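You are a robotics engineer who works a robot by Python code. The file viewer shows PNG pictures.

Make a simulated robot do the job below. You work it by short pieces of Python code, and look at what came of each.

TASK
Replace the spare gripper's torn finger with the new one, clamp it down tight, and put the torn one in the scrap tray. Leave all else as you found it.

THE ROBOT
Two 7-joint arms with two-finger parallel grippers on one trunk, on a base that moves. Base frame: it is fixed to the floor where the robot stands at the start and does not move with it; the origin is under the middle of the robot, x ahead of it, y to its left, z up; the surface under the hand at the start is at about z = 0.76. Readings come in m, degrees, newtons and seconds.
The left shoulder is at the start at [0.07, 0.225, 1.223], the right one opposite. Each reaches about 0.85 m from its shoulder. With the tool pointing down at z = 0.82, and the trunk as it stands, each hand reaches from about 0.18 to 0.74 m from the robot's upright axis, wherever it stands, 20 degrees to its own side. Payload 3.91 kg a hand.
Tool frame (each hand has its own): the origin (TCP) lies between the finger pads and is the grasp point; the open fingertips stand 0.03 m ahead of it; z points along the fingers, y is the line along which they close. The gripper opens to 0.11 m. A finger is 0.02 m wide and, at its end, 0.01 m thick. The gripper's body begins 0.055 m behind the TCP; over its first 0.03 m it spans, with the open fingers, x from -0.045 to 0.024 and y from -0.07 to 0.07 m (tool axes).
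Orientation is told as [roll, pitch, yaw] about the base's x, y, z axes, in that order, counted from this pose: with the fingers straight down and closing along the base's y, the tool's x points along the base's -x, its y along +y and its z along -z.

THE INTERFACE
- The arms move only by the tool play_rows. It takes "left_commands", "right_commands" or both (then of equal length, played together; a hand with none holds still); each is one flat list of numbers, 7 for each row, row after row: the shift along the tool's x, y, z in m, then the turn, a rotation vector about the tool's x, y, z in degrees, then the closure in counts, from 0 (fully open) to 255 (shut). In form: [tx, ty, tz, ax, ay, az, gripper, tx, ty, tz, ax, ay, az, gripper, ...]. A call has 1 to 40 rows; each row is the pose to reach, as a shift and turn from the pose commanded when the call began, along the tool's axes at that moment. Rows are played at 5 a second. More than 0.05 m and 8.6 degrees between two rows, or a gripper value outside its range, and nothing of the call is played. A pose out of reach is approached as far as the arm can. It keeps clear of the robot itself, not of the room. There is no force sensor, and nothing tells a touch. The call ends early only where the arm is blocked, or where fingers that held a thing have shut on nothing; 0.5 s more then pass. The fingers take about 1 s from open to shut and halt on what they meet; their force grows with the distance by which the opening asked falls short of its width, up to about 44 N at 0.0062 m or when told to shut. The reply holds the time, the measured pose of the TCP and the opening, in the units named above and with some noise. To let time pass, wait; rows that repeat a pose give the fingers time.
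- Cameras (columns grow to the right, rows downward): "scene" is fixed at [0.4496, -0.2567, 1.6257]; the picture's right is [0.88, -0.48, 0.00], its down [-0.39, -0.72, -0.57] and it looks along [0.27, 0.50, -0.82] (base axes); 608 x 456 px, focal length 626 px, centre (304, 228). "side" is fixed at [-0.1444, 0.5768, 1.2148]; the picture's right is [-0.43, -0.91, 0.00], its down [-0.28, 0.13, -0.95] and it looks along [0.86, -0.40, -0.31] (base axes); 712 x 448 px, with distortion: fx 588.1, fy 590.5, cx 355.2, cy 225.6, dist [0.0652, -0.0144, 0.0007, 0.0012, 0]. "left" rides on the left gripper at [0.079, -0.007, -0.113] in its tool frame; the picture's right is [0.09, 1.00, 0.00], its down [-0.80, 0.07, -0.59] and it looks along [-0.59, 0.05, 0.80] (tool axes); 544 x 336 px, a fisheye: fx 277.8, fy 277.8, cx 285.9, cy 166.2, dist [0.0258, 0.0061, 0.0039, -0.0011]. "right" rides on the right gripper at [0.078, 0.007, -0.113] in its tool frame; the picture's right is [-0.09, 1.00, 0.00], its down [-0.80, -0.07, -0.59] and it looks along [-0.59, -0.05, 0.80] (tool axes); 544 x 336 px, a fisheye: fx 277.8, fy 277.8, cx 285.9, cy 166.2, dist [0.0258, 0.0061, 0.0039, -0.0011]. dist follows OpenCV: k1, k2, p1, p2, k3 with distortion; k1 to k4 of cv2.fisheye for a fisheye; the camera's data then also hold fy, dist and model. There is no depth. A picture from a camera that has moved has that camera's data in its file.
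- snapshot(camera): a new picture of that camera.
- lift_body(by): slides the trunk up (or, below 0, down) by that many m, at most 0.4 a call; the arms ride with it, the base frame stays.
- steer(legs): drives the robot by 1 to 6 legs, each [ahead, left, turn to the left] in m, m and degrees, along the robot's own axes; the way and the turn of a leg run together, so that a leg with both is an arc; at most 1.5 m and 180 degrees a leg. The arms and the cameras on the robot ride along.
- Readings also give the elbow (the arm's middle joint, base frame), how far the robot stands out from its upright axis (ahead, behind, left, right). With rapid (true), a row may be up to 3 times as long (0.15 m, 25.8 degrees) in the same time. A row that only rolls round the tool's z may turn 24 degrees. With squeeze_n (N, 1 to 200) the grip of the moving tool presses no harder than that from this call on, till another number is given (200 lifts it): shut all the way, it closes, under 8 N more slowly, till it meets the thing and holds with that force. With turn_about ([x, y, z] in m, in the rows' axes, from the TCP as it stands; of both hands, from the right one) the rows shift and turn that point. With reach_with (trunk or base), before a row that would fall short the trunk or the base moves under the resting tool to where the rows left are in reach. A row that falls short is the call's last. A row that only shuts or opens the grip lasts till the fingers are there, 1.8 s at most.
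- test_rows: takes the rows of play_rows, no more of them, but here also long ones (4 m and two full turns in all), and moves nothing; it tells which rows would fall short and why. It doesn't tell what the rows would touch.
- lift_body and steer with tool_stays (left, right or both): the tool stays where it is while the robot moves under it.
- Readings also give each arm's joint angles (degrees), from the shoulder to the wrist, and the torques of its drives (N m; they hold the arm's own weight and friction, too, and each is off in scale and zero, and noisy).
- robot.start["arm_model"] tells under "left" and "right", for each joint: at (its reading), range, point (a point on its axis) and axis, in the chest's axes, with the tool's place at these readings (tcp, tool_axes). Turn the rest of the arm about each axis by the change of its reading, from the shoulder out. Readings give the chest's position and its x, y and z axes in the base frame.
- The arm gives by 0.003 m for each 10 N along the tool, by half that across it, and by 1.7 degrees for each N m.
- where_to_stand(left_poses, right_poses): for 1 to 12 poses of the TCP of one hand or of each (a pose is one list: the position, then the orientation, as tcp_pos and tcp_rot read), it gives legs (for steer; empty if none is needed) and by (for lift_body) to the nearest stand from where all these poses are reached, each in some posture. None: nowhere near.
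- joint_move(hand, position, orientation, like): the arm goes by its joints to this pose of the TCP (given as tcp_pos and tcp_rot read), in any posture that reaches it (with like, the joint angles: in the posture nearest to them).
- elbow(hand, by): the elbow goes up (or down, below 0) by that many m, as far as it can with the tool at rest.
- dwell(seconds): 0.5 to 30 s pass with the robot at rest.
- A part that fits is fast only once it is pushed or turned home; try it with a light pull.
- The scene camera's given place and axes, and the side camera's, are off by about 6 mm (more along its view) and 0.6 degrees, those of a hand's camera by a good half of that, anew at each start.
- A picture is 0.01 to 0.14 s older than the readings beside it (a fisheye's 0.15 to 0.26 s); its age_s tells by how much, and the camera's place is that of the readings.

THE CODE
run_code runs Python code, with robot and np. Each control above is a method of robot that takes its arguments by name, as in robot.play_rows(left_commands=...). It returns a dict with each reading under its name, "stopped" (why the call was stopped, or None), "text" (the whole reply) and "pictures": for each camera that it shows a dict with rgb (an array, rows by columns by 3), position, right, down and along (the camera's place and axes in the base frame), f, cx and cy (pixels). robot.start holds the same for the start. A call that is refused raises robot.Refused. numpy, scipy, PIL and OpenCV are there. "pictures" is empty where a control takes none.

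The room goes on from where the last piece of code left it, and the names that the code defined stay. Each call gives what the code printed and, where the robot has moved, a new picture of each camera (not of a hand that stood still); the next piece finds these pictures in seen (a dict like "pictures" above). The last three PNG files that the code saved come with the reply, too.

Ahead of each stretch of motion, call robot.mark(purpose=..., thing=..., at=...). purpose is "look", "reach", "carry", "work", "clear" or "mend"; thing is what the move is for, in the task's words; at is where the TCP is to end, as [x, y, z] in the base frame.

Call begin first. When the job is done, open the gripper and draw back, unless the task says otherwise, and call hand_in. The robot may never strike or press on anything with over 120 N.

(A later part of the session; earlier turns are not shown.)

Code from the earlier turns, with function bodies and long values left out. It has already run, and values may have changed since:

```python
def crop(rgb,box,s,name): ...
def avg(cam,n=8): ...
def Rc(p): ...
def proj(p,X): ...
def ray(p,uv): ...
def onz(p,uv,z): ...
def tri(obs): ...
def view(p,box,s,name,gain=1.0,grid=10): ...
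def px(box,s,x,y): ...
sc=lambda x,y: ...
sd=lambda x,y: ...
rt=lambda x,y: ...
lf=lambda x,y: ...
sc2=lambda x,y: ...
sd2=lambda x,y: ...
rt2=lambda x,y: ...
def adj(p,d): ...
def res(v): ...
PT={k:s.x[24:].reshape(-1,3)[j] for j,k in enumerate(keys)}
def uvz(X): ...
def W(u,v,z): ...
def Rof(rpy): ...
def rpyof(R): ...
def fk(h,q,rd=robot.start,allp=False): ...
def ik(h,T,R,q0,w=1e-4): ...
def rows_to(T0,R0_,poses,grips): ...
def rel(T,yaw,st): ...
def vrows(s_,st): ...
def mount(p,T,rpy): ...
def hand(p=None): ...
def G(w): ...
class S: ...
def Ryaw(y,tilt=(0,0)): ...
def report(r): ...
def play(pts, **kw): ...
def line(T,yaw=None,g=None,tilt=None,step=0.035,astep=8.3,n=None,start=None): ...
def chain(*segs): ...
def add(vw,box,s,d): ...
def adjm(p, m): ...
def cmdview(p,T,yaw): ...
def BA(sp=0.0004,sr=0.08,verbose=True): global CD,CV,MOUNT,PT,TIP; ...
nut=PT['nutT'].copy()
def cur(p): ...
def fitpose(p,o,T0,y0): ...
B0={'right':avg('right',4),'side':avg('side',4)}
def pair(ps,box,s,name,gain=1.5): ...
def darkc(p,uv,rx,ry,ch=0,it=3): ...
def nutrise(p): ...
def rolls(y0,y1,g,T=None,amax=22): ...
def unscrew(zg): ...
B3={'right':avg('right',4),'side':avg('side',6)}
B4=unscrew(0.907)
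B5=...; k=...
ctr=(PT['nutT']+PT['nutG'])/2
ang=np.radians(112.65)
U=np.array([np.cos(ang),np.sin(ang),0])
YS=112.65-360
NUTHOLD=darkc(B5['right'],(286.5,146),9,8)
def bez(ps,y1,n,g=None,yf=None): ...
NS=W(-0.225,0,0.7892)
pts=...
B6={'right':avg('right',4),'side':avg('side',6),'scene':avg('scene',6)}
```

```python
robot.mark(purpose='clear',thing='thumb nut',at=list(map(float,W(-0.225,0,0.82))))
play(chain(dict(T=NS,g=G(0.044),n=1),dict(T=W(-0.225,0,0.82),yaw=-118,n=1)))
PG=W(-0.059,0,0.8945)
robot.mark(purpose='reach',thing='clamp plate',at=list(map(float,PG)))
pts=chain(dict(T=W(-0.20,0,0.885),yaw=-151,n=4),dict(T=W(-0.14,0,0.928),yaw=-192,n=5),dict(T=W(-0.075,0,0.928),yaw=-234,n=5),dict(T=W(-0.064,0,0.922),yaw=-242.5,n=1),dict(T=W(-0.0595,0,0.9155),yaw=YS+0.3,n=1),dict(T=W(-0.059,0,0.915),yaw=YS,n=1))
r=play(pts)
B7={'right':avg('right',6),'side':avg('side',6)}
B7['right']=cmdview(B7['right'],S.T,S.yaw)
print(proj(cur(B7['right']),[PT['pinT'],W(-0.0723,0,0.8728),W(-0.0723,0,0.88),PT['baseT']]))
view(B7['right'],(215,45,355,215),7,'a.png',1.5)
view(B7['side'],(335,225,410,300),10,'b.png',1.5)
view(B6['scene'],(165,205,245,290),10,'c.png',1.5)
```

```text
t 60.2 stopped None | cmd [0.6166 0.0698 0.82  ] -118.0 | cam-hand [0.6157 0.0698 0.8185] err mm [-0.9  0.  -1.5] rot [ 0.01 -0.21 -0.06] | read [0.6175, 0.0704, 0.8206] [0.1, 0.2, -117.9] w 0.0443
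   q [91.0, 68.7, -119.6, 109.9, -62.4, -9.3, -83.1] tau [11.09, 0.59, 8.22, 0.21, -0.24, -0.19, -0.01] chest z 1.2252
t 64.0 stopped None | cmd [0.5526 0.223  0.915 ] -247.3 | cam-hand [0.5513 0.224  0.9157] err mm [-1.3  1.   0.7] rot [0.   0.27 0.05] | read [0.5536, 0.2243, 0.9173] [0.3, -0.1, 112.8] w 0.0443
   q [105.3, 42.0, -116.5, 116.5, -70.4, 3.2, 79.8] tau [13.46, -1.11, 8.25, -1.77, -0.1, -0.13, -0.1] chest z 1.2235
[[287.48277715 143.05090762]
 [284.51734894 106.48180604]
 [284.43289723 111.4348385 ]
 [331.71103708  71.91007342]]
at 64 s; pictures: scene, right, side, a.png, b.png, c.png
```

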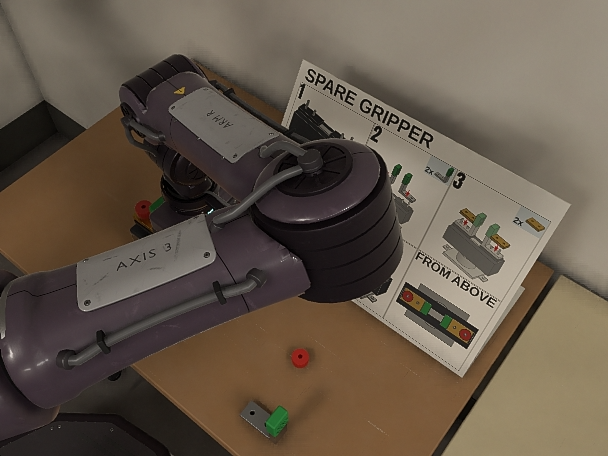

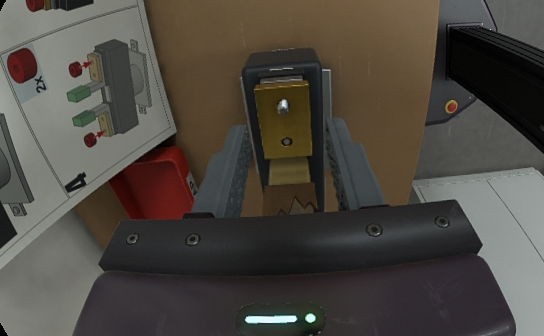

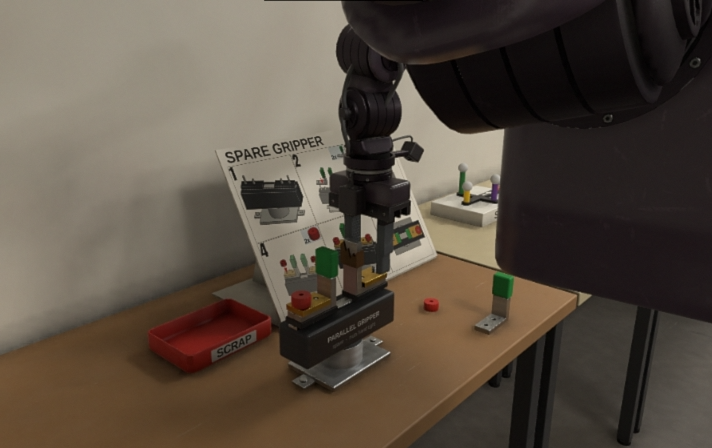

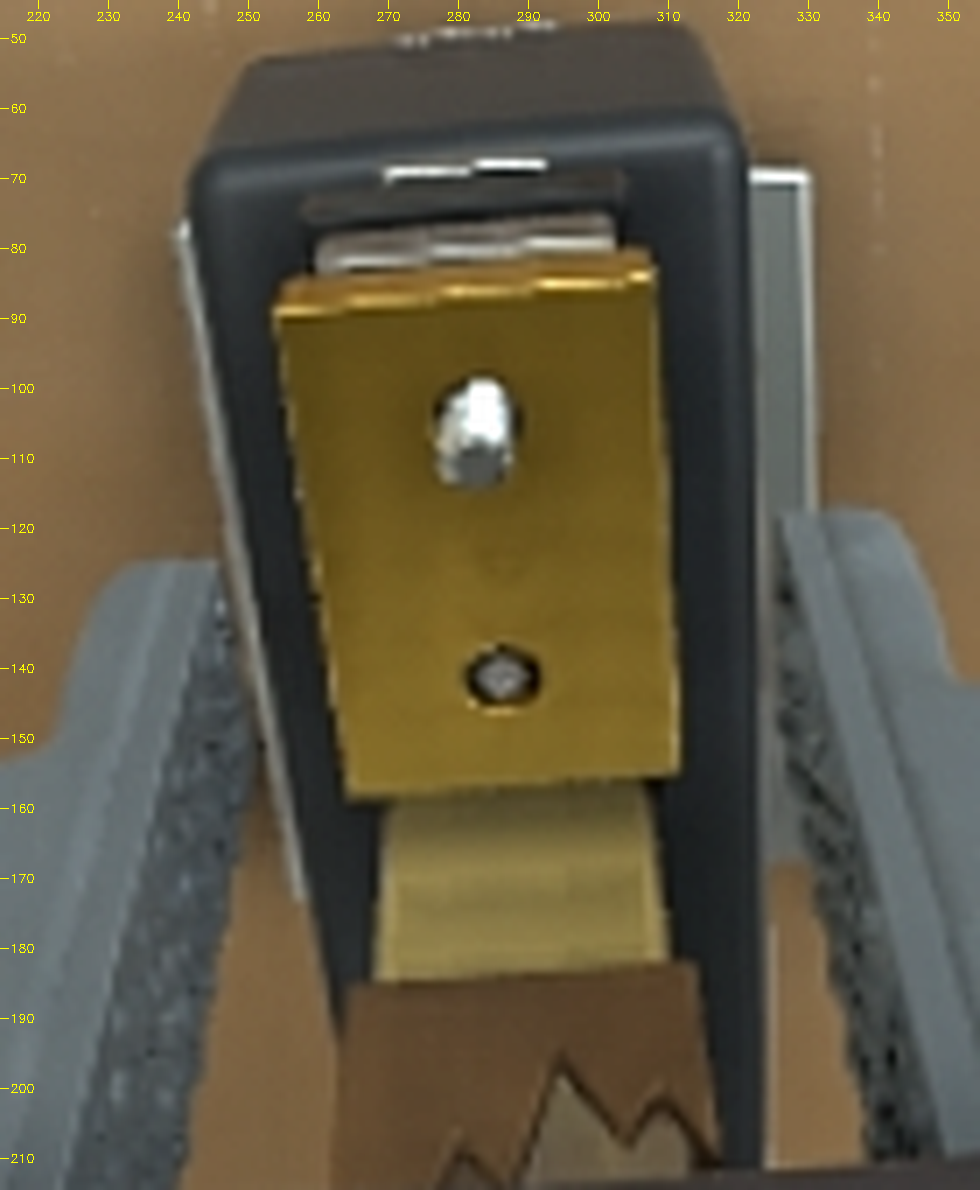

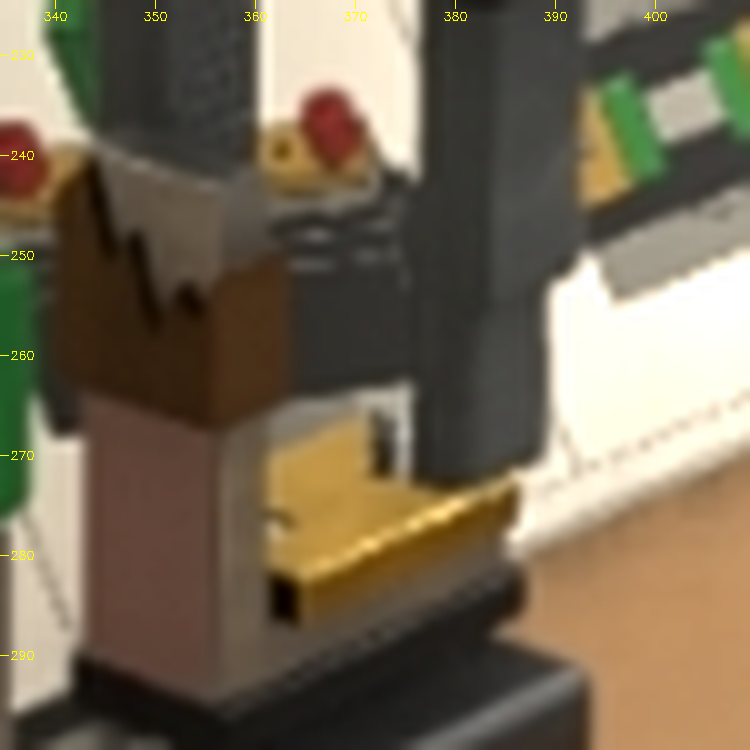

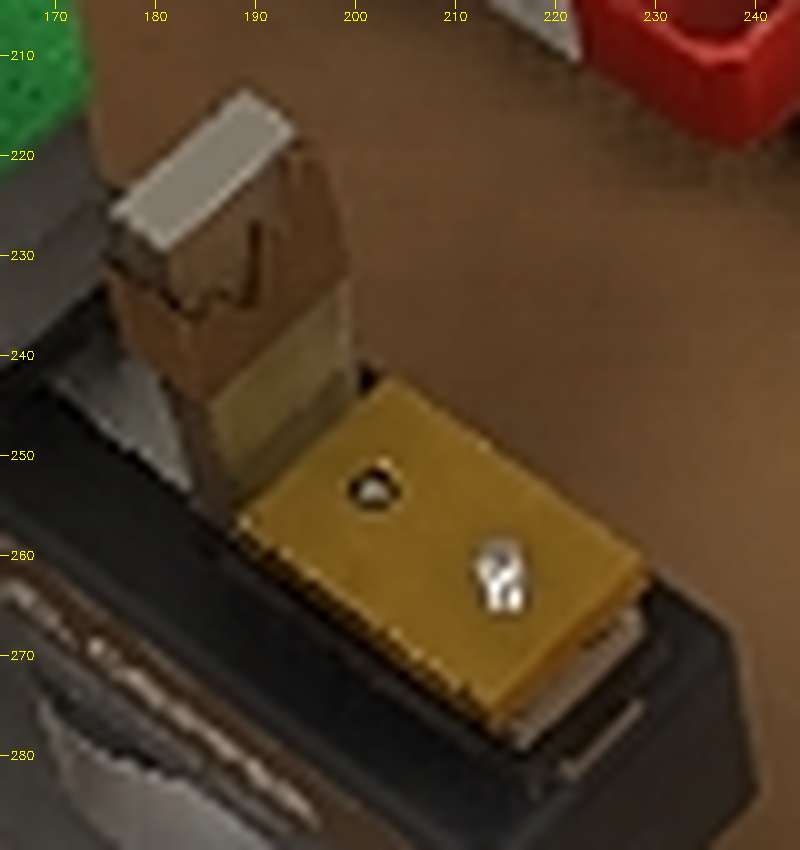

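```python
bx=(215,45)
o={'pinT':px(bx,7,503,678),'baseT':px(bx,7,808,174),'baseF':px(bx,7,177,228)}
PT['studH']=np.array([nut[0],nut[1],0.8728]); o['studH']=px(bx,7,478,422)
c=cur(B7['right'])
for k in o: print(k,o[k].round(1),proj(c,PT[k])[0].round(1))
def tool(X): return (Ryaw(S.yaw).T@(np.array(X)-S.T)).round(4)
for nm,xy in dict(c1=(274,314),c2=(657,274),c3=(681,772),c4=(346,800),pin=(503,678),hole=(478,422)).items():
    X=onz(c,px(bx,7,*xy),0.8728); print(nm,uvz(X),tool(X))
def onu(p,uv,u):
    d=ray(p,uv); t=(u-(p['position']-ctr)@U)/(d@U); return p['position']+t*d
print('stud top',uvz(onu(c,px(bx,7,476,466),-0.0735)))
for u in (-0.032,-0.033,-0.034): print('pad low edge',uvz(onu(c,px(bx,7,347,986),u)),uvz(onu(c,px(bx,7,695,961),u)))
print(tri([(c,px(bx,7,695,961)),(CV['side'],px((335,225),10,289,403)),(CV['scene'],px((165,205),10,205,405))]))
```

```text
pinT [286.4 141.4] [287.5 143.1]
baseT [329.9  69.4] [331.7  71.9]
baseF [239.8  77.1] [242.1  76.5]
studH [282.8 104.8] [284.6 106.4]
c1 [-0.0851  0.0171  0.8728] [ 0.0261 -0.0171  0.0422]
c2 [-0.0858 -0.0151  0.8728] [0.0268 0.0151 0.0422]
c3 [-0.0358 -0.0151  0.8728] [-0.0232  0.0151  0.0422]
c4 [-0.0353  0.0173  0.8728] [-0.0237 -0.0173  0.0422]
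pin [-0.0477  0.001   0.8728] [-0.0113 -0.001   0.0422]
hole [-0.0735  0.0009  0.8728] [ 0.0145 -0.0009  0.0422]
stud top [-0.0735  0.001   0.8819]
pad low edge [-0.032   0.0161  0.897 ] [-0.032  -0.0144  0.8967]
pad low edge [-0.033   0.0159  0.8982] [-0.033  -0.0144  0.8979]
pad low edge [-0.034   0.0157  0.8994] [-0.034  -0.0143  0.8991]
(array([0.5294418 , 0.24139569, 0.89882389]), [array([0. , 0.9]), array([-0.1,  0. ]), array([0.2, 0.4])])
at 64 s; pictures: none, as the robot has not moved
```

```python
PG=W(-0.060,0.0009,0.8955)
r=play(chain(dict(T=PG+[0,0,0.004],n=1),dict(T=PG,n=1),dict(T=PG,g=255,n=1)))
PL0={'right':cmdview(avg('right',8),S.T,S.yaw),'side':avg('side',6)}
view(PL0['right'],(215,60,355,215),7,'a.png',1.5)
view(PL0['side'],(335,225,410,300),10,'b.png',1.5)
```

```text
t 65.9 stopped None | cmd [0.5539 0.2224 0.8955] -247.3 | cam-hand [0.5545 0.2236 0.8968] err mm [0.6 1.2 1.3] rot [0.34 0.07 0.07] | read [0.556, 0.2223, 0.8983] [-0.1, -0.3, 112.9] w 0.0317
   q [102.8, 42.1, -117.6, 115.3, -68.5, 0.5, 78.3] tau [13.22, -0.85, 7.64, -0.94, -0.38, 0.09, -0.03] chest z 1.2235
at 66 s; pictures: scene, right, side, a.png, b.png
```

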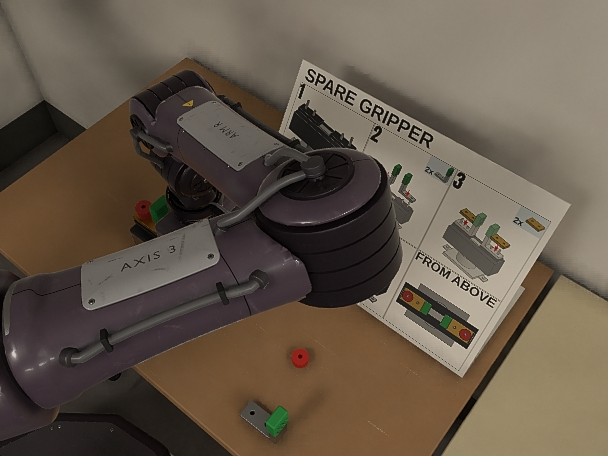

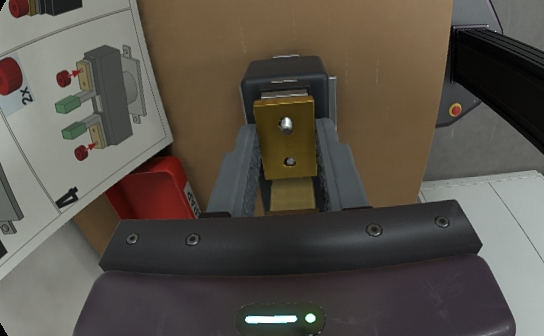

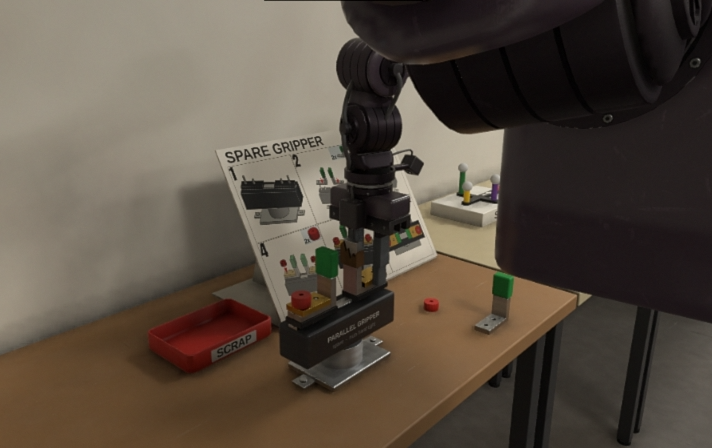

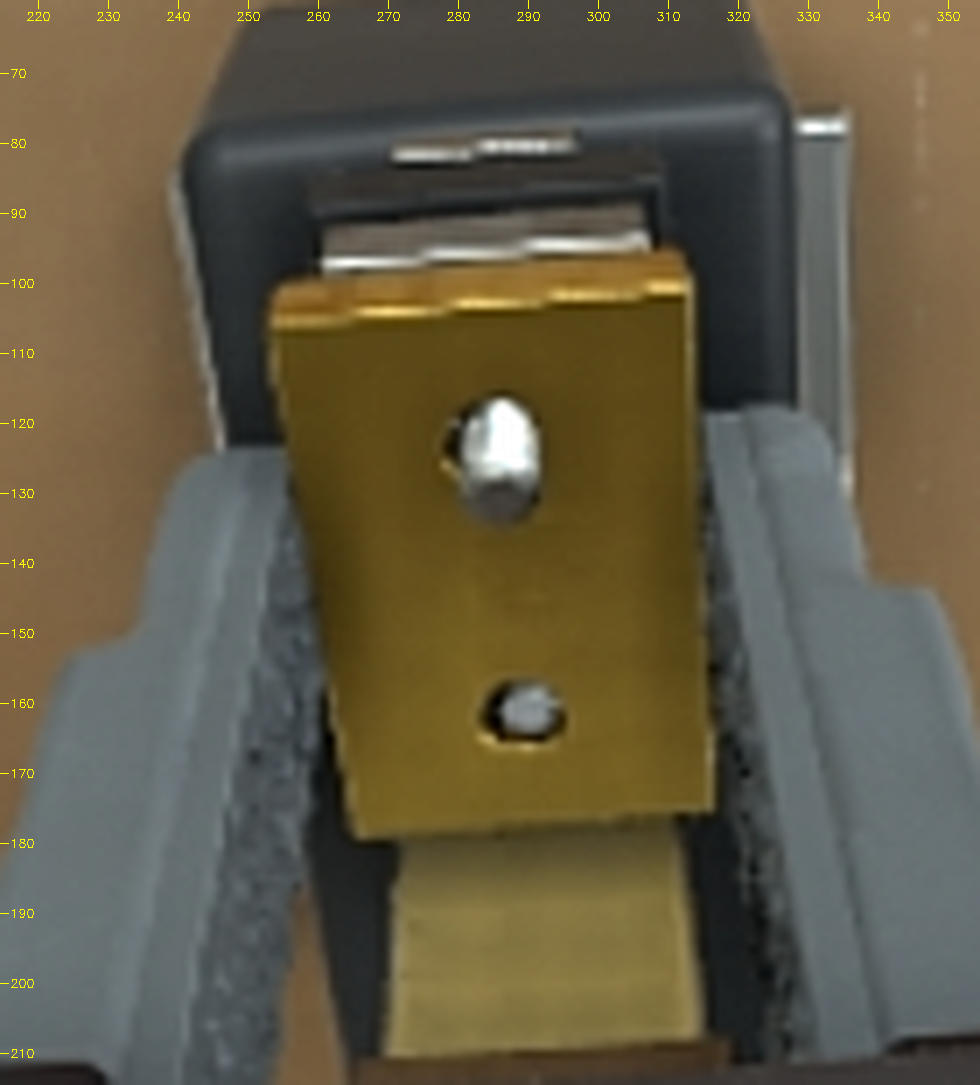

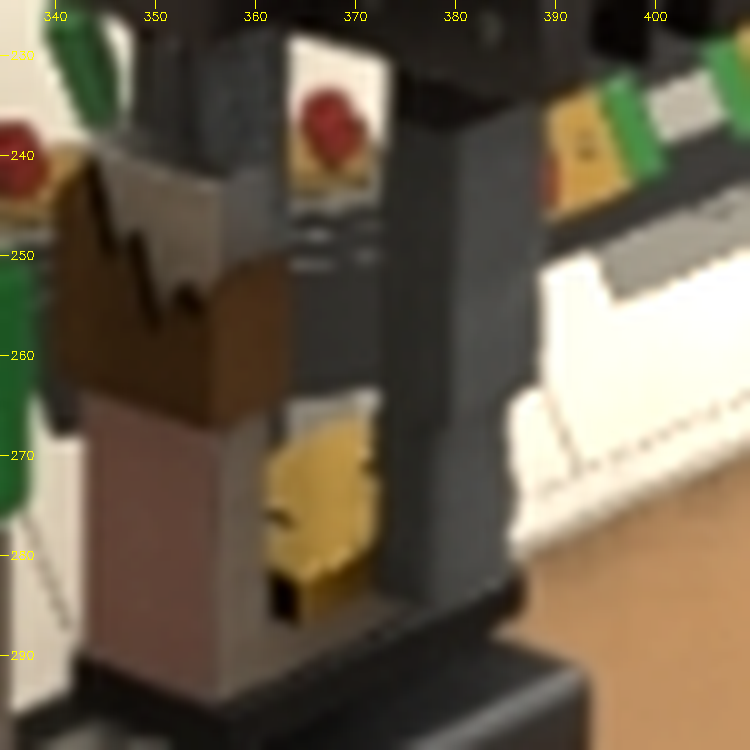

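```python
PS=W(-0.172,-0.052,0.7876)
robot.mark(purpose='carry',thing='clamp plate',at=list(map(float,PS)))
r=play(chain(dict(T=W(-0.060,0.0003,0.901),n=1),dict(T=W(-0.060,0.0003,0.9185),n=2)))
PL1={'right':cmdview(avg('right',8),S.T,S.yaw),'side':avg('side',6)}
view(PL1['right'],(215,45,355,215),6,'a.png',1.5)
view(PL1['side'],(335,225,410,300),10,'b.png',1.5)
```

```text
t 66.9 stopped None | cmd [0.5533 0.2222 0.9185] -247.3 | cam-hand [0.554  0.2245 0.9206] err mm [0.7 2.3 2.1] rot [0.23 0.12 0.15] | read [0.5558, 0.2235, 0.9213] [0.0, -0.3, 112.9] w 0.0317
   q [105.2, 42.6, -115.6, 116.6, -71.2, 3.2, 79.3] tau [14.1, -0.98, 8.51, -1.71, -0.22, -0.1, -0.06] chest z 1.2234
at 67 s; pictures: scene, right, side, a.png, b.png
```

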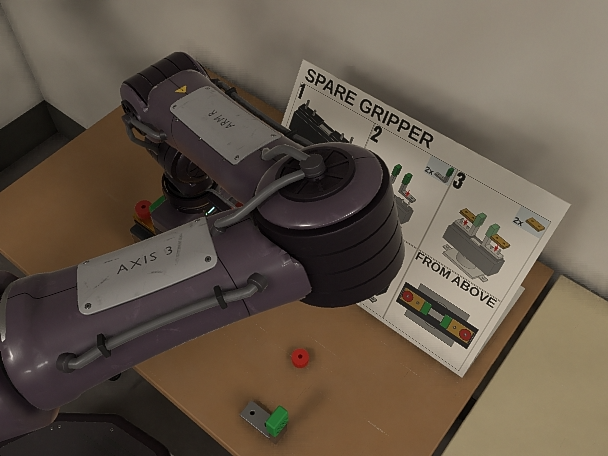

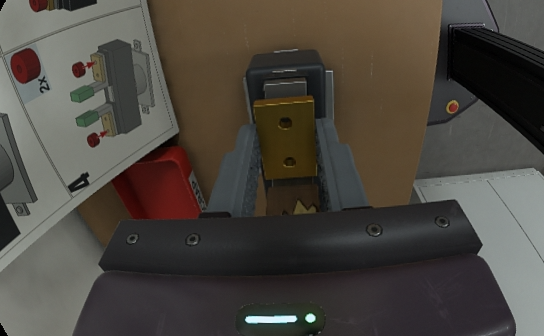

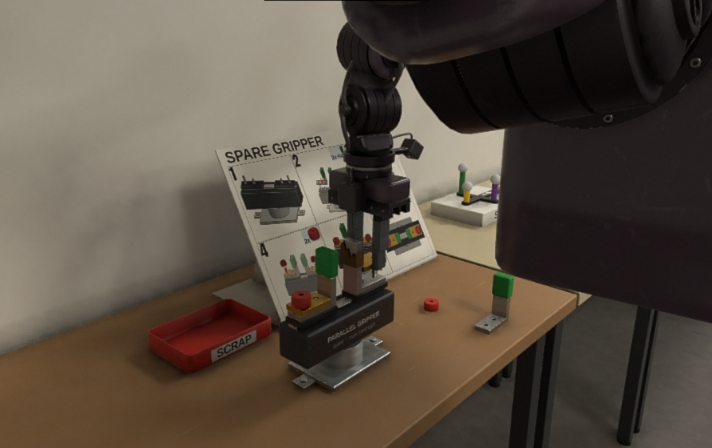

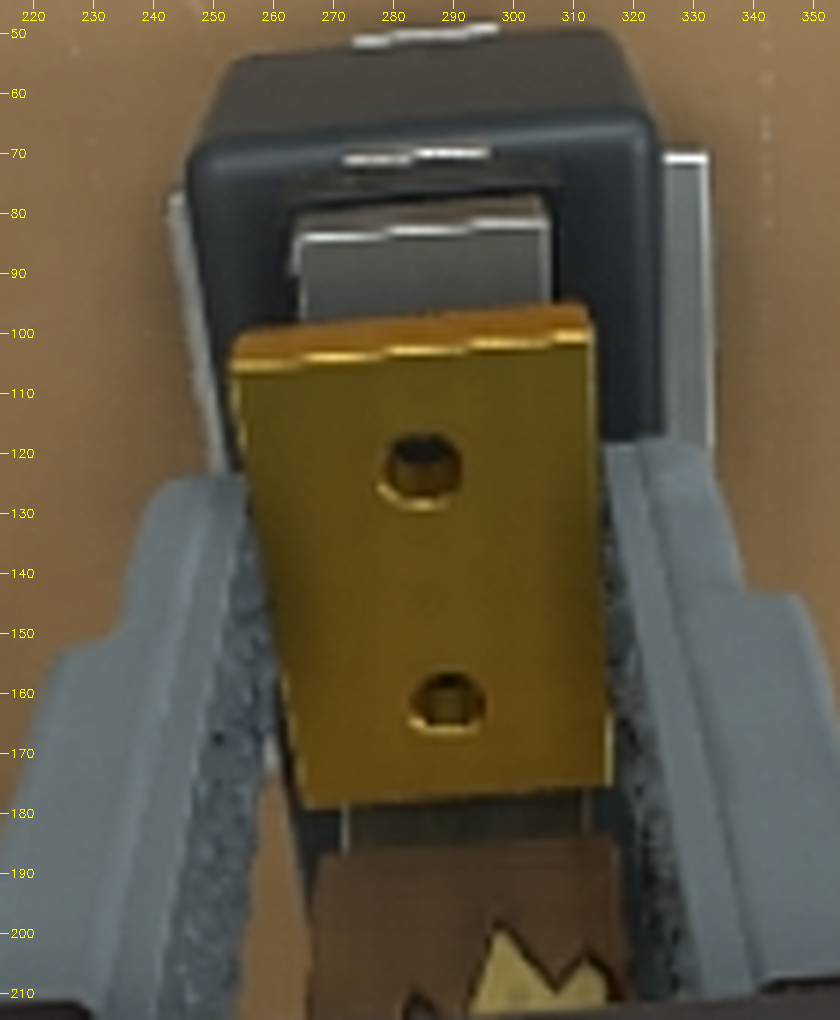

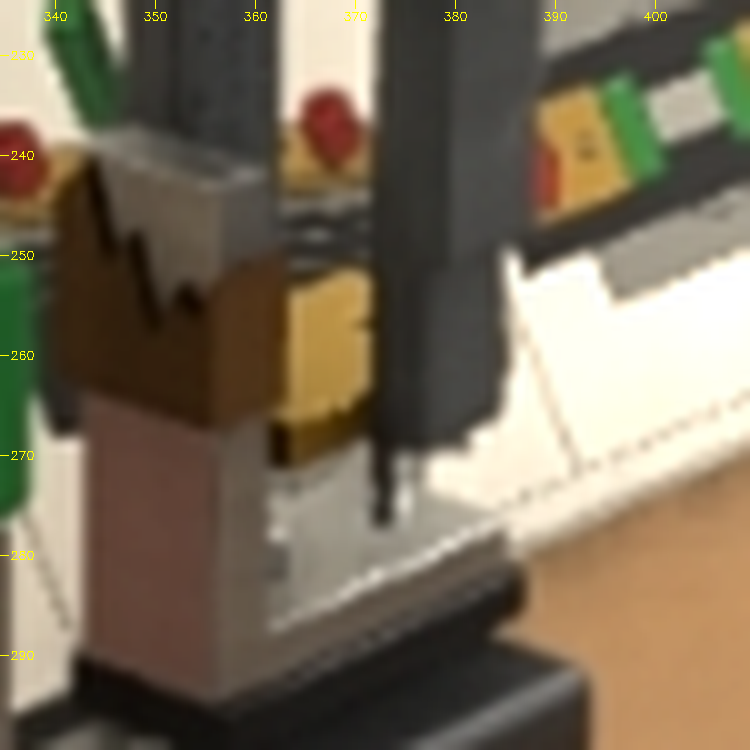

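```python
r=play(chain(dict(T=W(-0.08,0,0.922),n=1),dict(T=W(-0.14,-0.025,0.918),n=2),dict(T=W(-0.165,-0.042,0.895),n=1),dict(T=PS+[0,0,0.07],n=1),dict(T=PS+[0,0,0.016],n=2),dict(T=PS+[0,0,0.004],n=1),dict(T=PS,n=1)))
PL2={'right':cmdview(avg('right',6),S.T,S.yaw),'side':avg('side',8),'scene':avg('scene',8)}
view(PL2['side'],(335,225,475,345),8,'b.png',1.5)
view(PL2['scene'],(165,205,245,290),10,'c.png',1.5)
```

```text
t 69.4 stopped None | cmd [0.5482 0.0987 0.7876] -247.3 | cam-hand [0.5493 0.0995 0.789 ] err mm [1.1 0.9 1.4] rot [ 0.   -0.07 -0.07] | read [0.5515, 0.0988, 0.79] [0.0, 0.0, 112.6] w 0.0317
   q [86.2, 62.7, -122.6, 116.4, -57.5, -16.9, 56.8] tau [8.32, 0.56, 6.51, 1.4, 0.32, 0.25, 0.04] chest z 1.2255
at 69 s; pictures: scene, right, side, b.png, c.png
```

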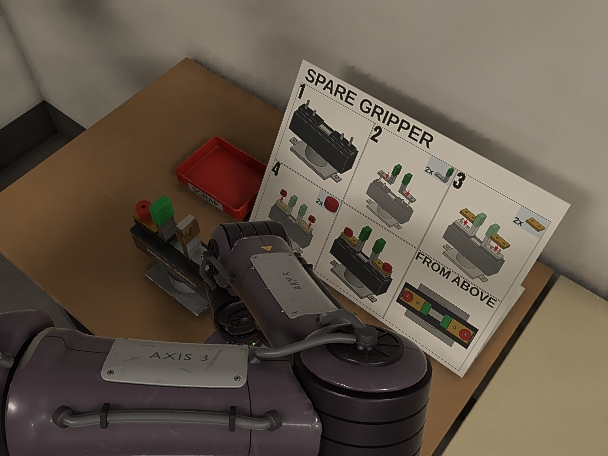

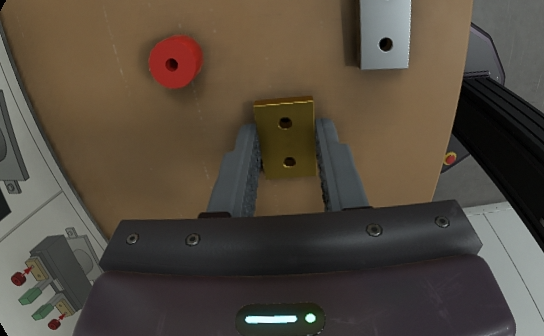

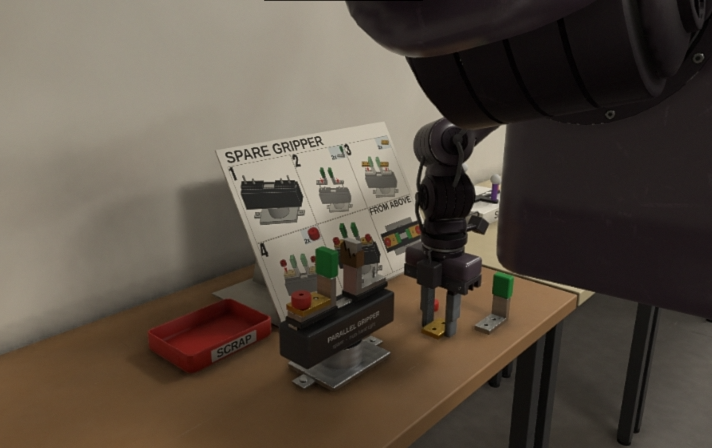

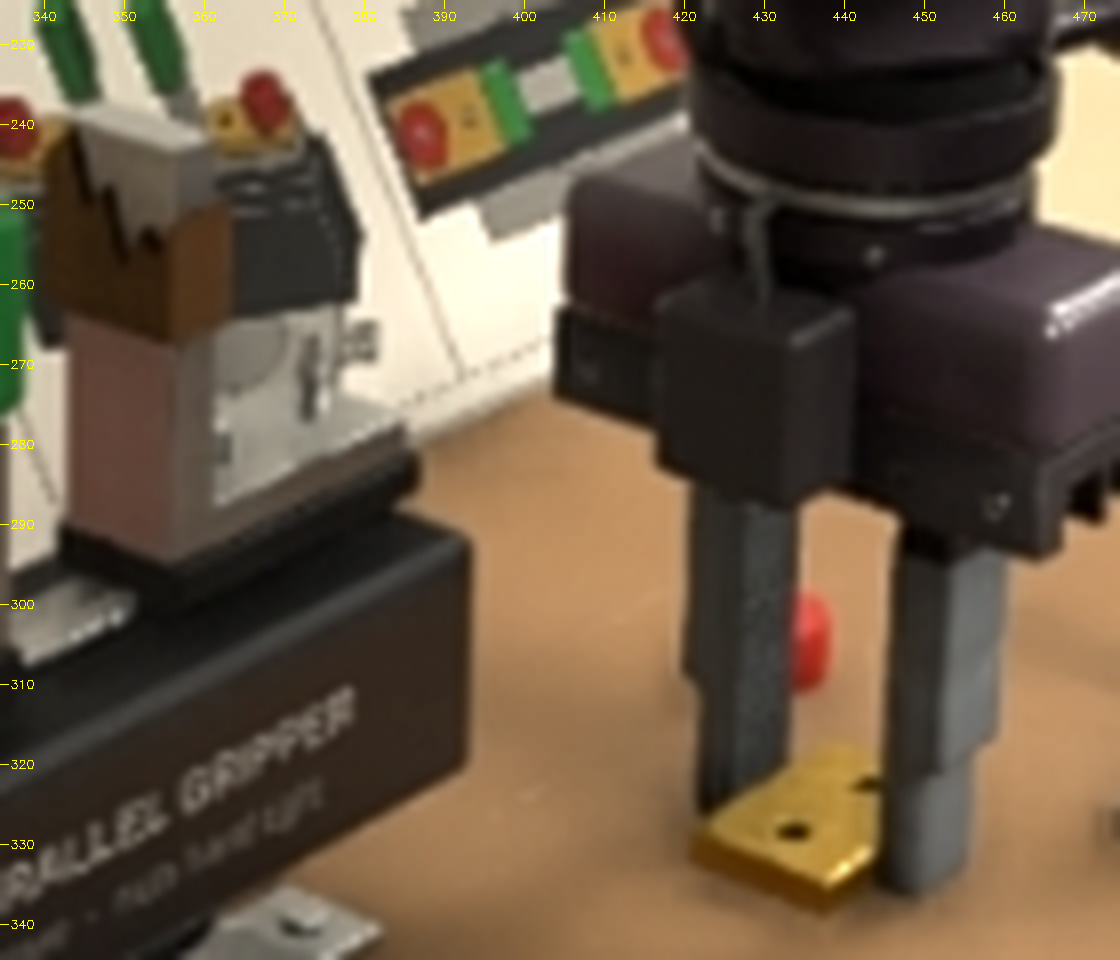

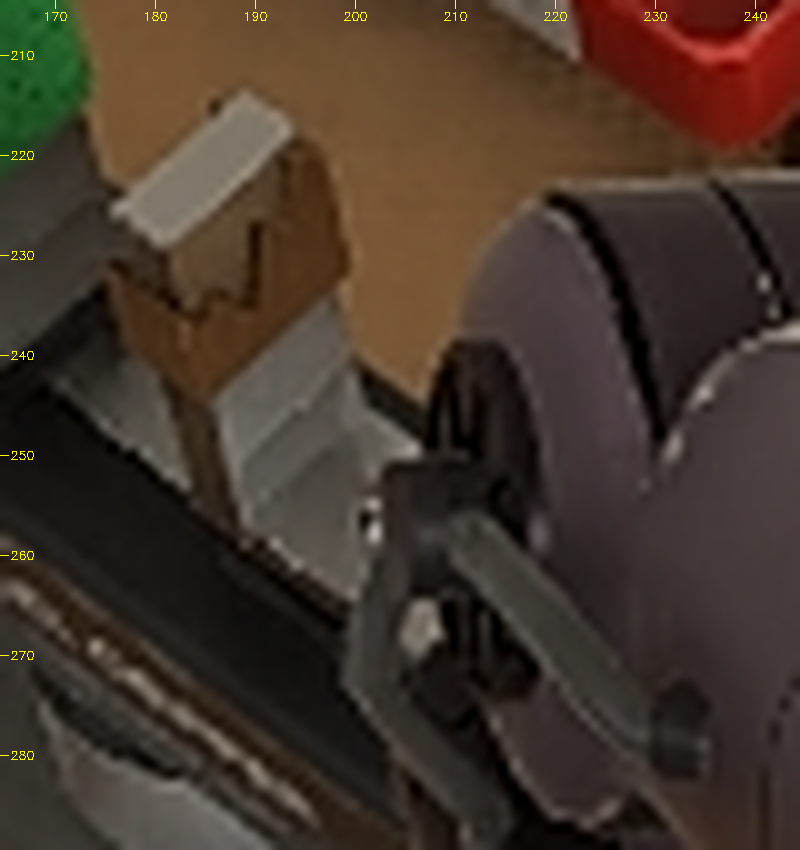

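```python
robot.mark(purpose='clear',thing='clamp plate',at=list(map(float,PS+[0,0,0.03])))
play(chain(dict(T=PS,g=G(0.046),n=1),dict(T=PS+[0,0,0.03],n=1)))
FG=W(-0.0253,0,0.930)
robot.mark(purpose='reach',thing='torn finger',at=list(map(float,FG)))
r=play(chain(dict(T=W(-0.162,-0.044,0.89),n=2),dict(T=W(-0.138,-0.024,0.925),n=1),dict(T=W(-0.10,-0.003,0.942),n=1),dict(T=W(-0.065,0,0.942),n=1),dict(T=W(-0.035,0,0.935),n=1),dict(T=W(-0.026,0,0.9305),n=1),dict(T=FG,n=1)))
F0={'right':cmdview(avg('right',8),S.T,S.yaw),'side':avg('side',8)}
print(proj(cur(F0['right']),[PT['pinT'],W(-0.0723,0,0.8648),W(-0.0723,0,0.882),PT['baseT']]))
view(F0['right'],(215,15,355,215),6,'a.png',1.5)
```

```text
t 70.8 stopped None | cmd [0.5482 0.0987 0.8176] -247.3 | cam-hand [0.5492 0.1005 0.8195] err mm [1.  1.9 1.9] rot [-0.    0.04 -0.16] | read [0.5511, 0.1004, 0.8211] [0.0, 0.0, 112.6] w 0.0463
   q [89.6, 65.0, -120.3, 120.2, -62.8, -15.2, 59.1] tau [9.58, -0.09, 7.24, 0.55, -0.21, -0.04, -0.04] chest z 1.2255
t 72.7 stopped None | cmd [0.5397 0.2541 0.93  ] -247.3 | cam-hand [0.5405 0.2545 0.9316] err mm [0.9 0.5 1.6] rot [-0.01  0.04 -0.14] | read [0.5414, 0.2552, 0.9327] [0.0, 0.1, 112.6] w 0.0463
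   q [106.4, 36.1, -114.1, 114.9, -71.6, 5.9, 84.5] tau [13.75, -0.03, 8.33, -1.98, -0.1, -0.15, -0.11] chest z 1.2224
[[282.97093251  86.36708034]
 [279.97949239  44.13662174]
 [279.31989409  49.72482101]
 [328.54674183  35.49569072]]
at 73 s; pictures: scene, right, side, a.png
```

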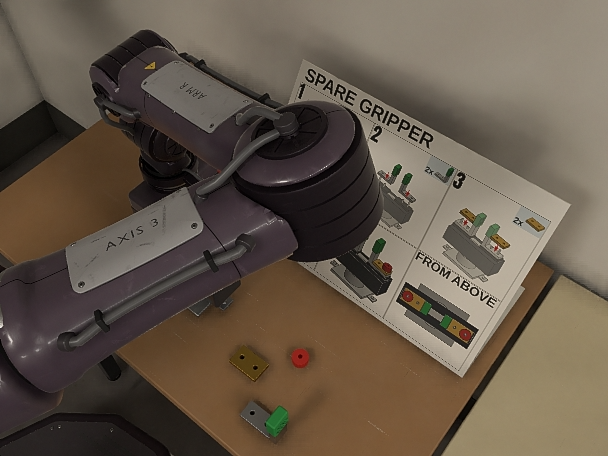

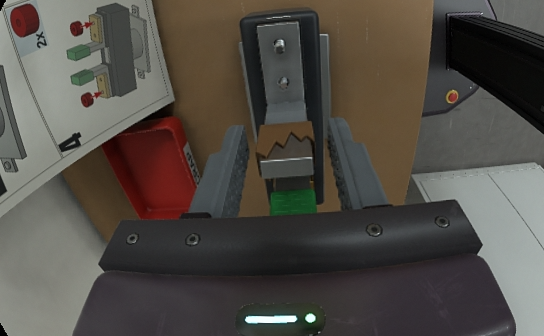

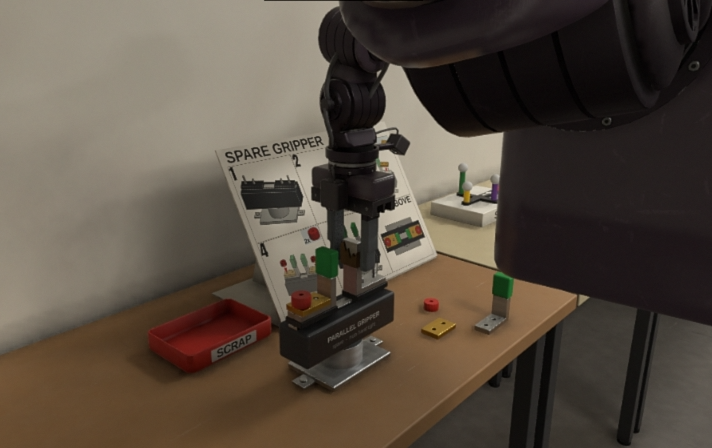

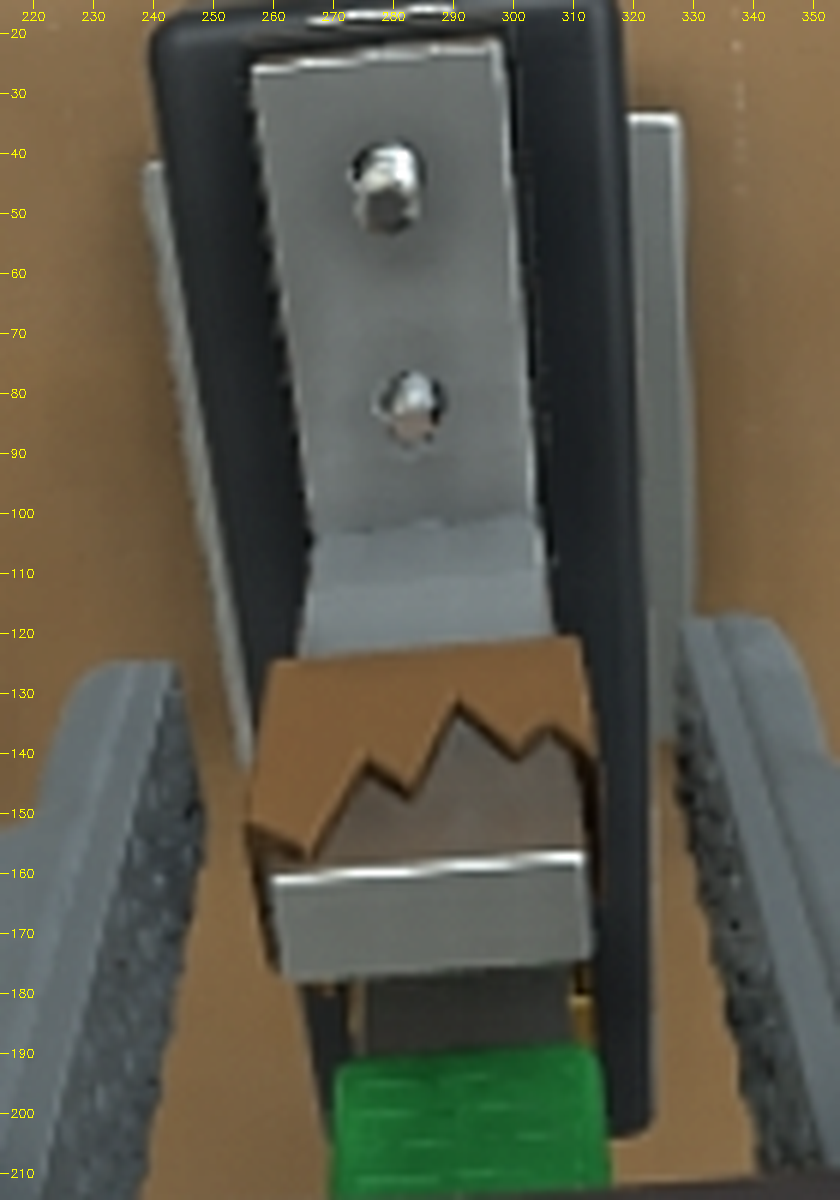

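```python
r=play(line(FG,g=255,n=1))
F1={'right':cmdview(avg('right',8),S.T,S.yaw),'side':avg('side',8)}
TRAY=W(0.108,0.185,0.8335)
robot.mark(purpose='carry',thing='torn finger',at=list(map(float,TRAY)))
r=play(chain(dict(T=FG+[0,0,0.005],n=1),dict(T=FG+[0,0,0.029],n=2),dict(T=FG+[0,0,0.030],n=1)))
F2={'right':cmdview(avg('right',8),S.T,S.yaw),'side':avg('side',8)}
pair([F1['right'],F2['right']],(225,0,345,200),5,'a.png')
pair([F1['side'],F2['side']],(335,205,405,305),9,'b.png')
```

```text
t 74.0 stopped None | cmd [0.5397 0.2541 0.93  ] -247.3 | cam-hand [0.5401 0.2542 0.9319] err mm [0.5 0.2 1.9] rot [ 0.    0.   -0.15] | read [0.5411, 0.2548, 0.9329] [0.0, 0.1, 112.6] w 0.0289
   q [106.3, 36.2, -114.0, 115.0, -71.7, 5.8, 84.6] tau [13.99, -0.81, 8.18, -2.3, 0.05, -0.13, -0.07] chest z 1.2224
t 75.3 stopped None | cmd [0.5397 0.2541 0.96  ] -247.3 | cam-hand [0.5412 0.2545 0.9618] err mm [1.6 0.4 1.8] rot [ 0.16 -0.13 -0.19] | read [0.5424, 0.2567, 0.9629] [-0.1, -0.1, 112.6] w 0.0289
   q [112.8, 36.0, -115.5, 116.6, -71.3, 10.9, 85.9] tau [14.53, 0.06, 8.57, -2.4, -0.29, -0.1, -0.02] chest z 1.2228
at 75 s; pictures: scene, right, side, a.png, b.png
```

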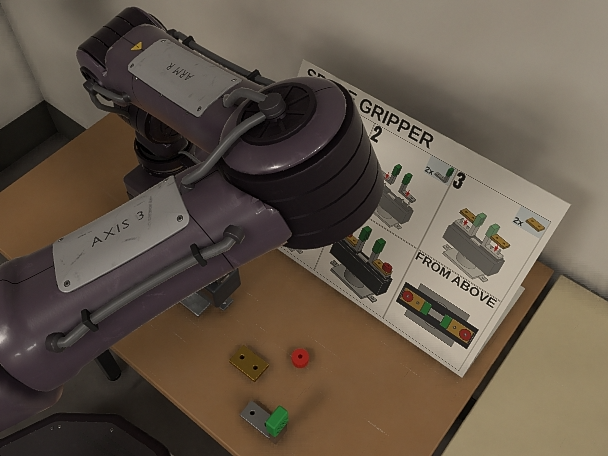

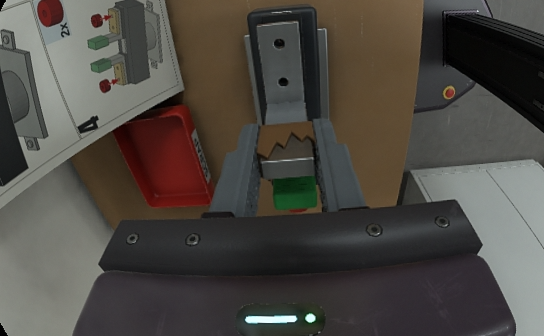

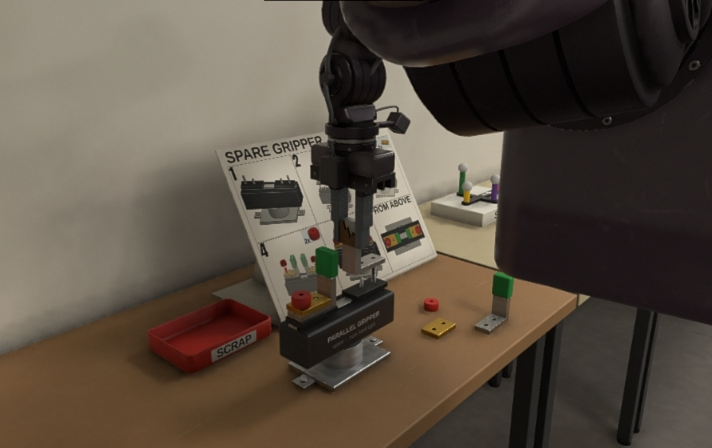

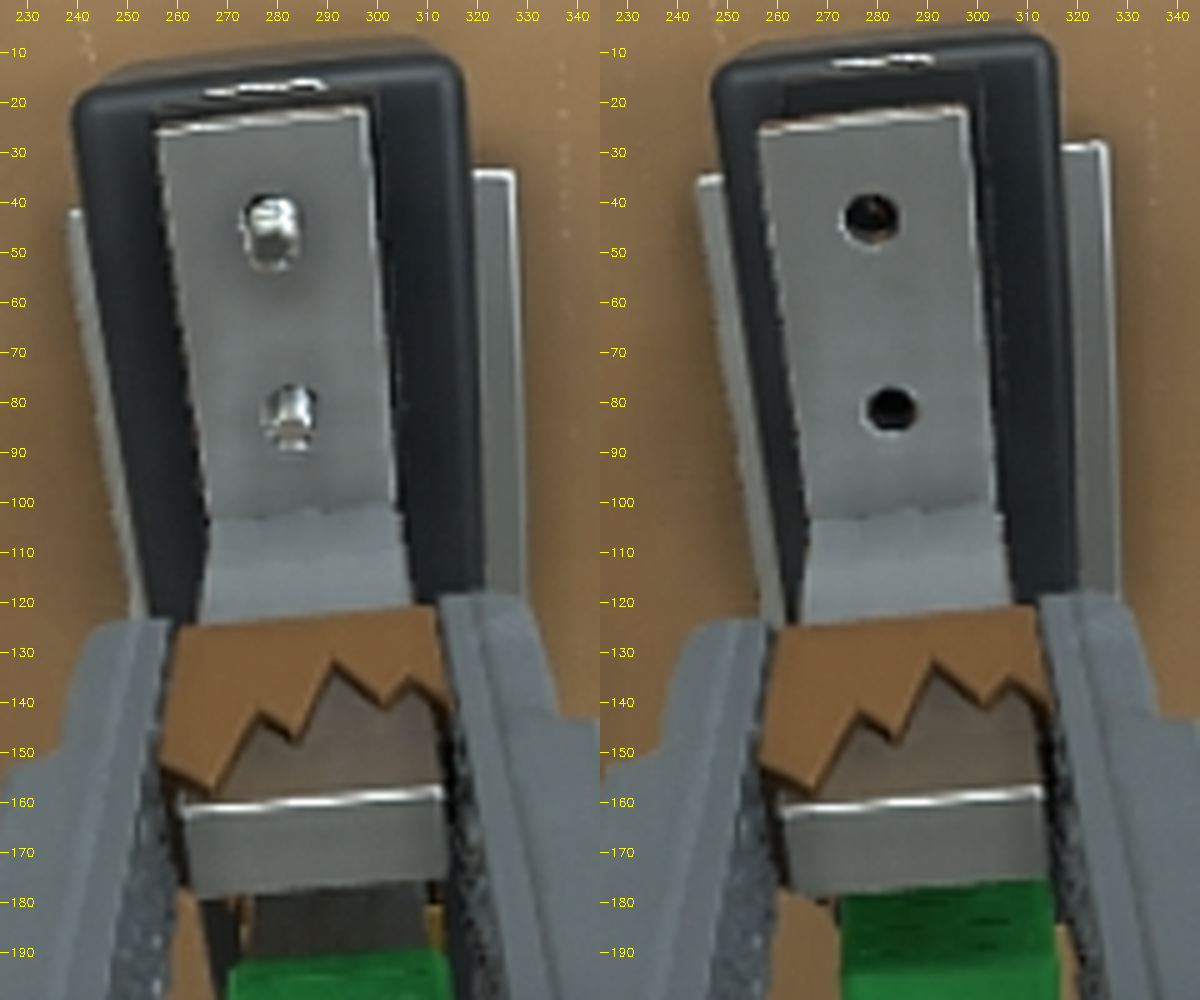

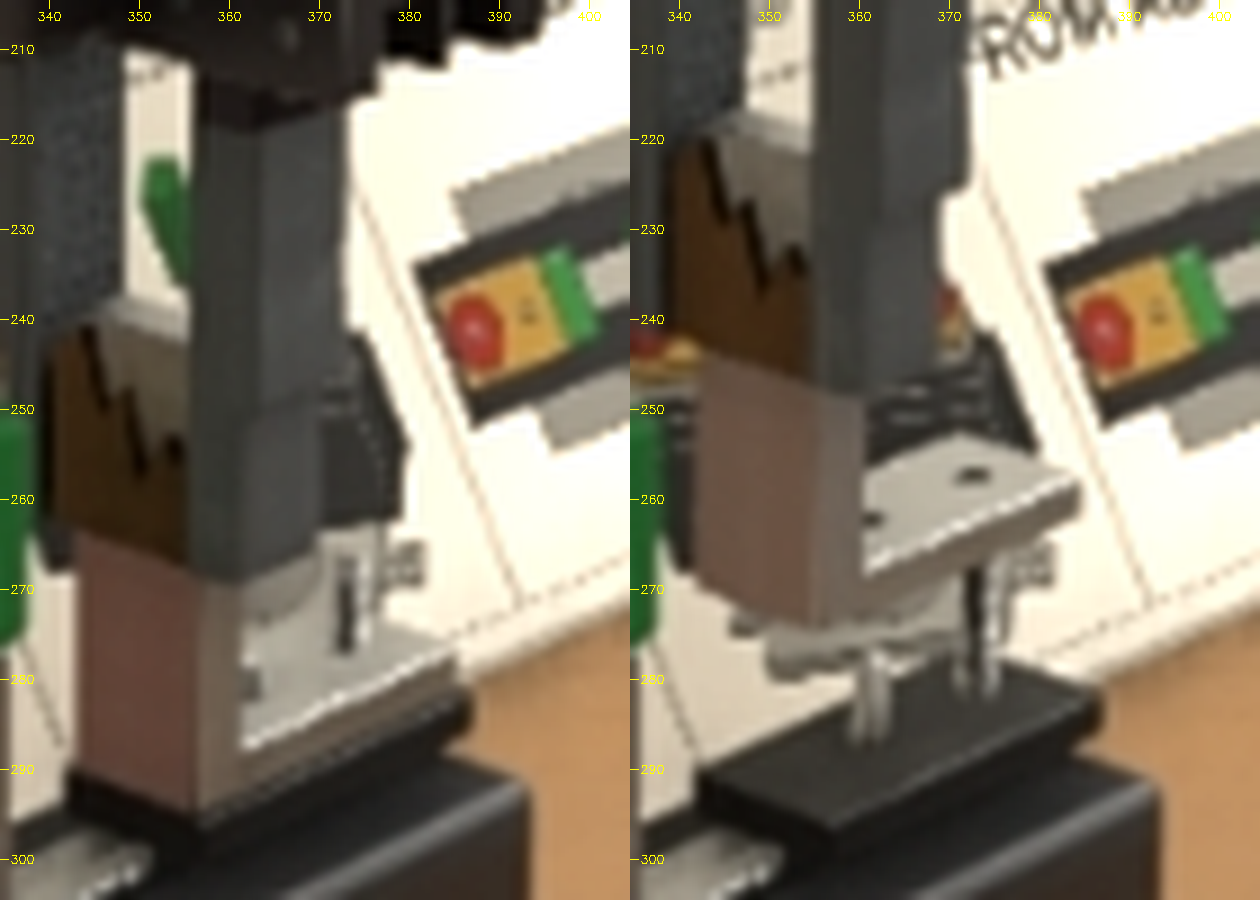

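```python
for uv in [(176,170),(216,136),(237,210)]:
    print('tray',uvz(onz(CV['scene'],uv,0.785)))
TRAY=W(0.108,0.187,0.833)
pts=chain(dict(T=W(-0.025,0.012,0.972),n=1),dict(T=W(-0.018,0.05,0.978),yaw=-250,n=1),dict(T=W(0.008,0.085,0.975),yaw=-254,n=1),dict(T=W(0.07,0.145,0.955),yaw=-263,n=2),dict(T=W(0.095,0.172,0.925),yaw=-267,n=1),dict(T=W(0.107,0.186,0.885),yaw=-268,n=1),dict(T=TRAY+[0,0,0.02],n=1),dict(T=TRAY+[0,0,0.005],n=1),dict(T=TRAY,n=1))
r=play(pts)
F3={'right':cmdview(avg('right',4),S.T,S.yaw),'side':avg('side',8),'scene':avg('scene',8)}
view(F3['side'],(140,230,300,380),6,'a.png',1.6)
view(F3['side'],(335,225,410,305),10,'b.png',1.5)
view(F3['scene'],(165,205,245,290),10,'c.png',1.8)
```

```text
tray [0.1601 0.1295 0.785 ]
tray [0.1612 0.2325 0.785 ]
tray [0.0173 0.1319 0.785 ]
t 78.3 stopped None | cmd [0.6609 0.4491 0.833 ] -268.0 | cam-hand [0.6606 0.451  0.8355] err mm [-0.4  1.9  2.5] rot [-0.12 -0.11  0.17] | read [0.6621, 0.4499, 0.8367] [-0.1, 0.0, 92.3] w 0.0289
   q [85.3, -12.6, -129.4, 28.2, -64.8, 30.4, 77.4] tau [19.92, -0.16, 3.24, -4.72, -0.22, -0.26, -0.08] chest z 1.2224
at 78 s; pictures: scene, right, side, a.png, b.png, c.png
```

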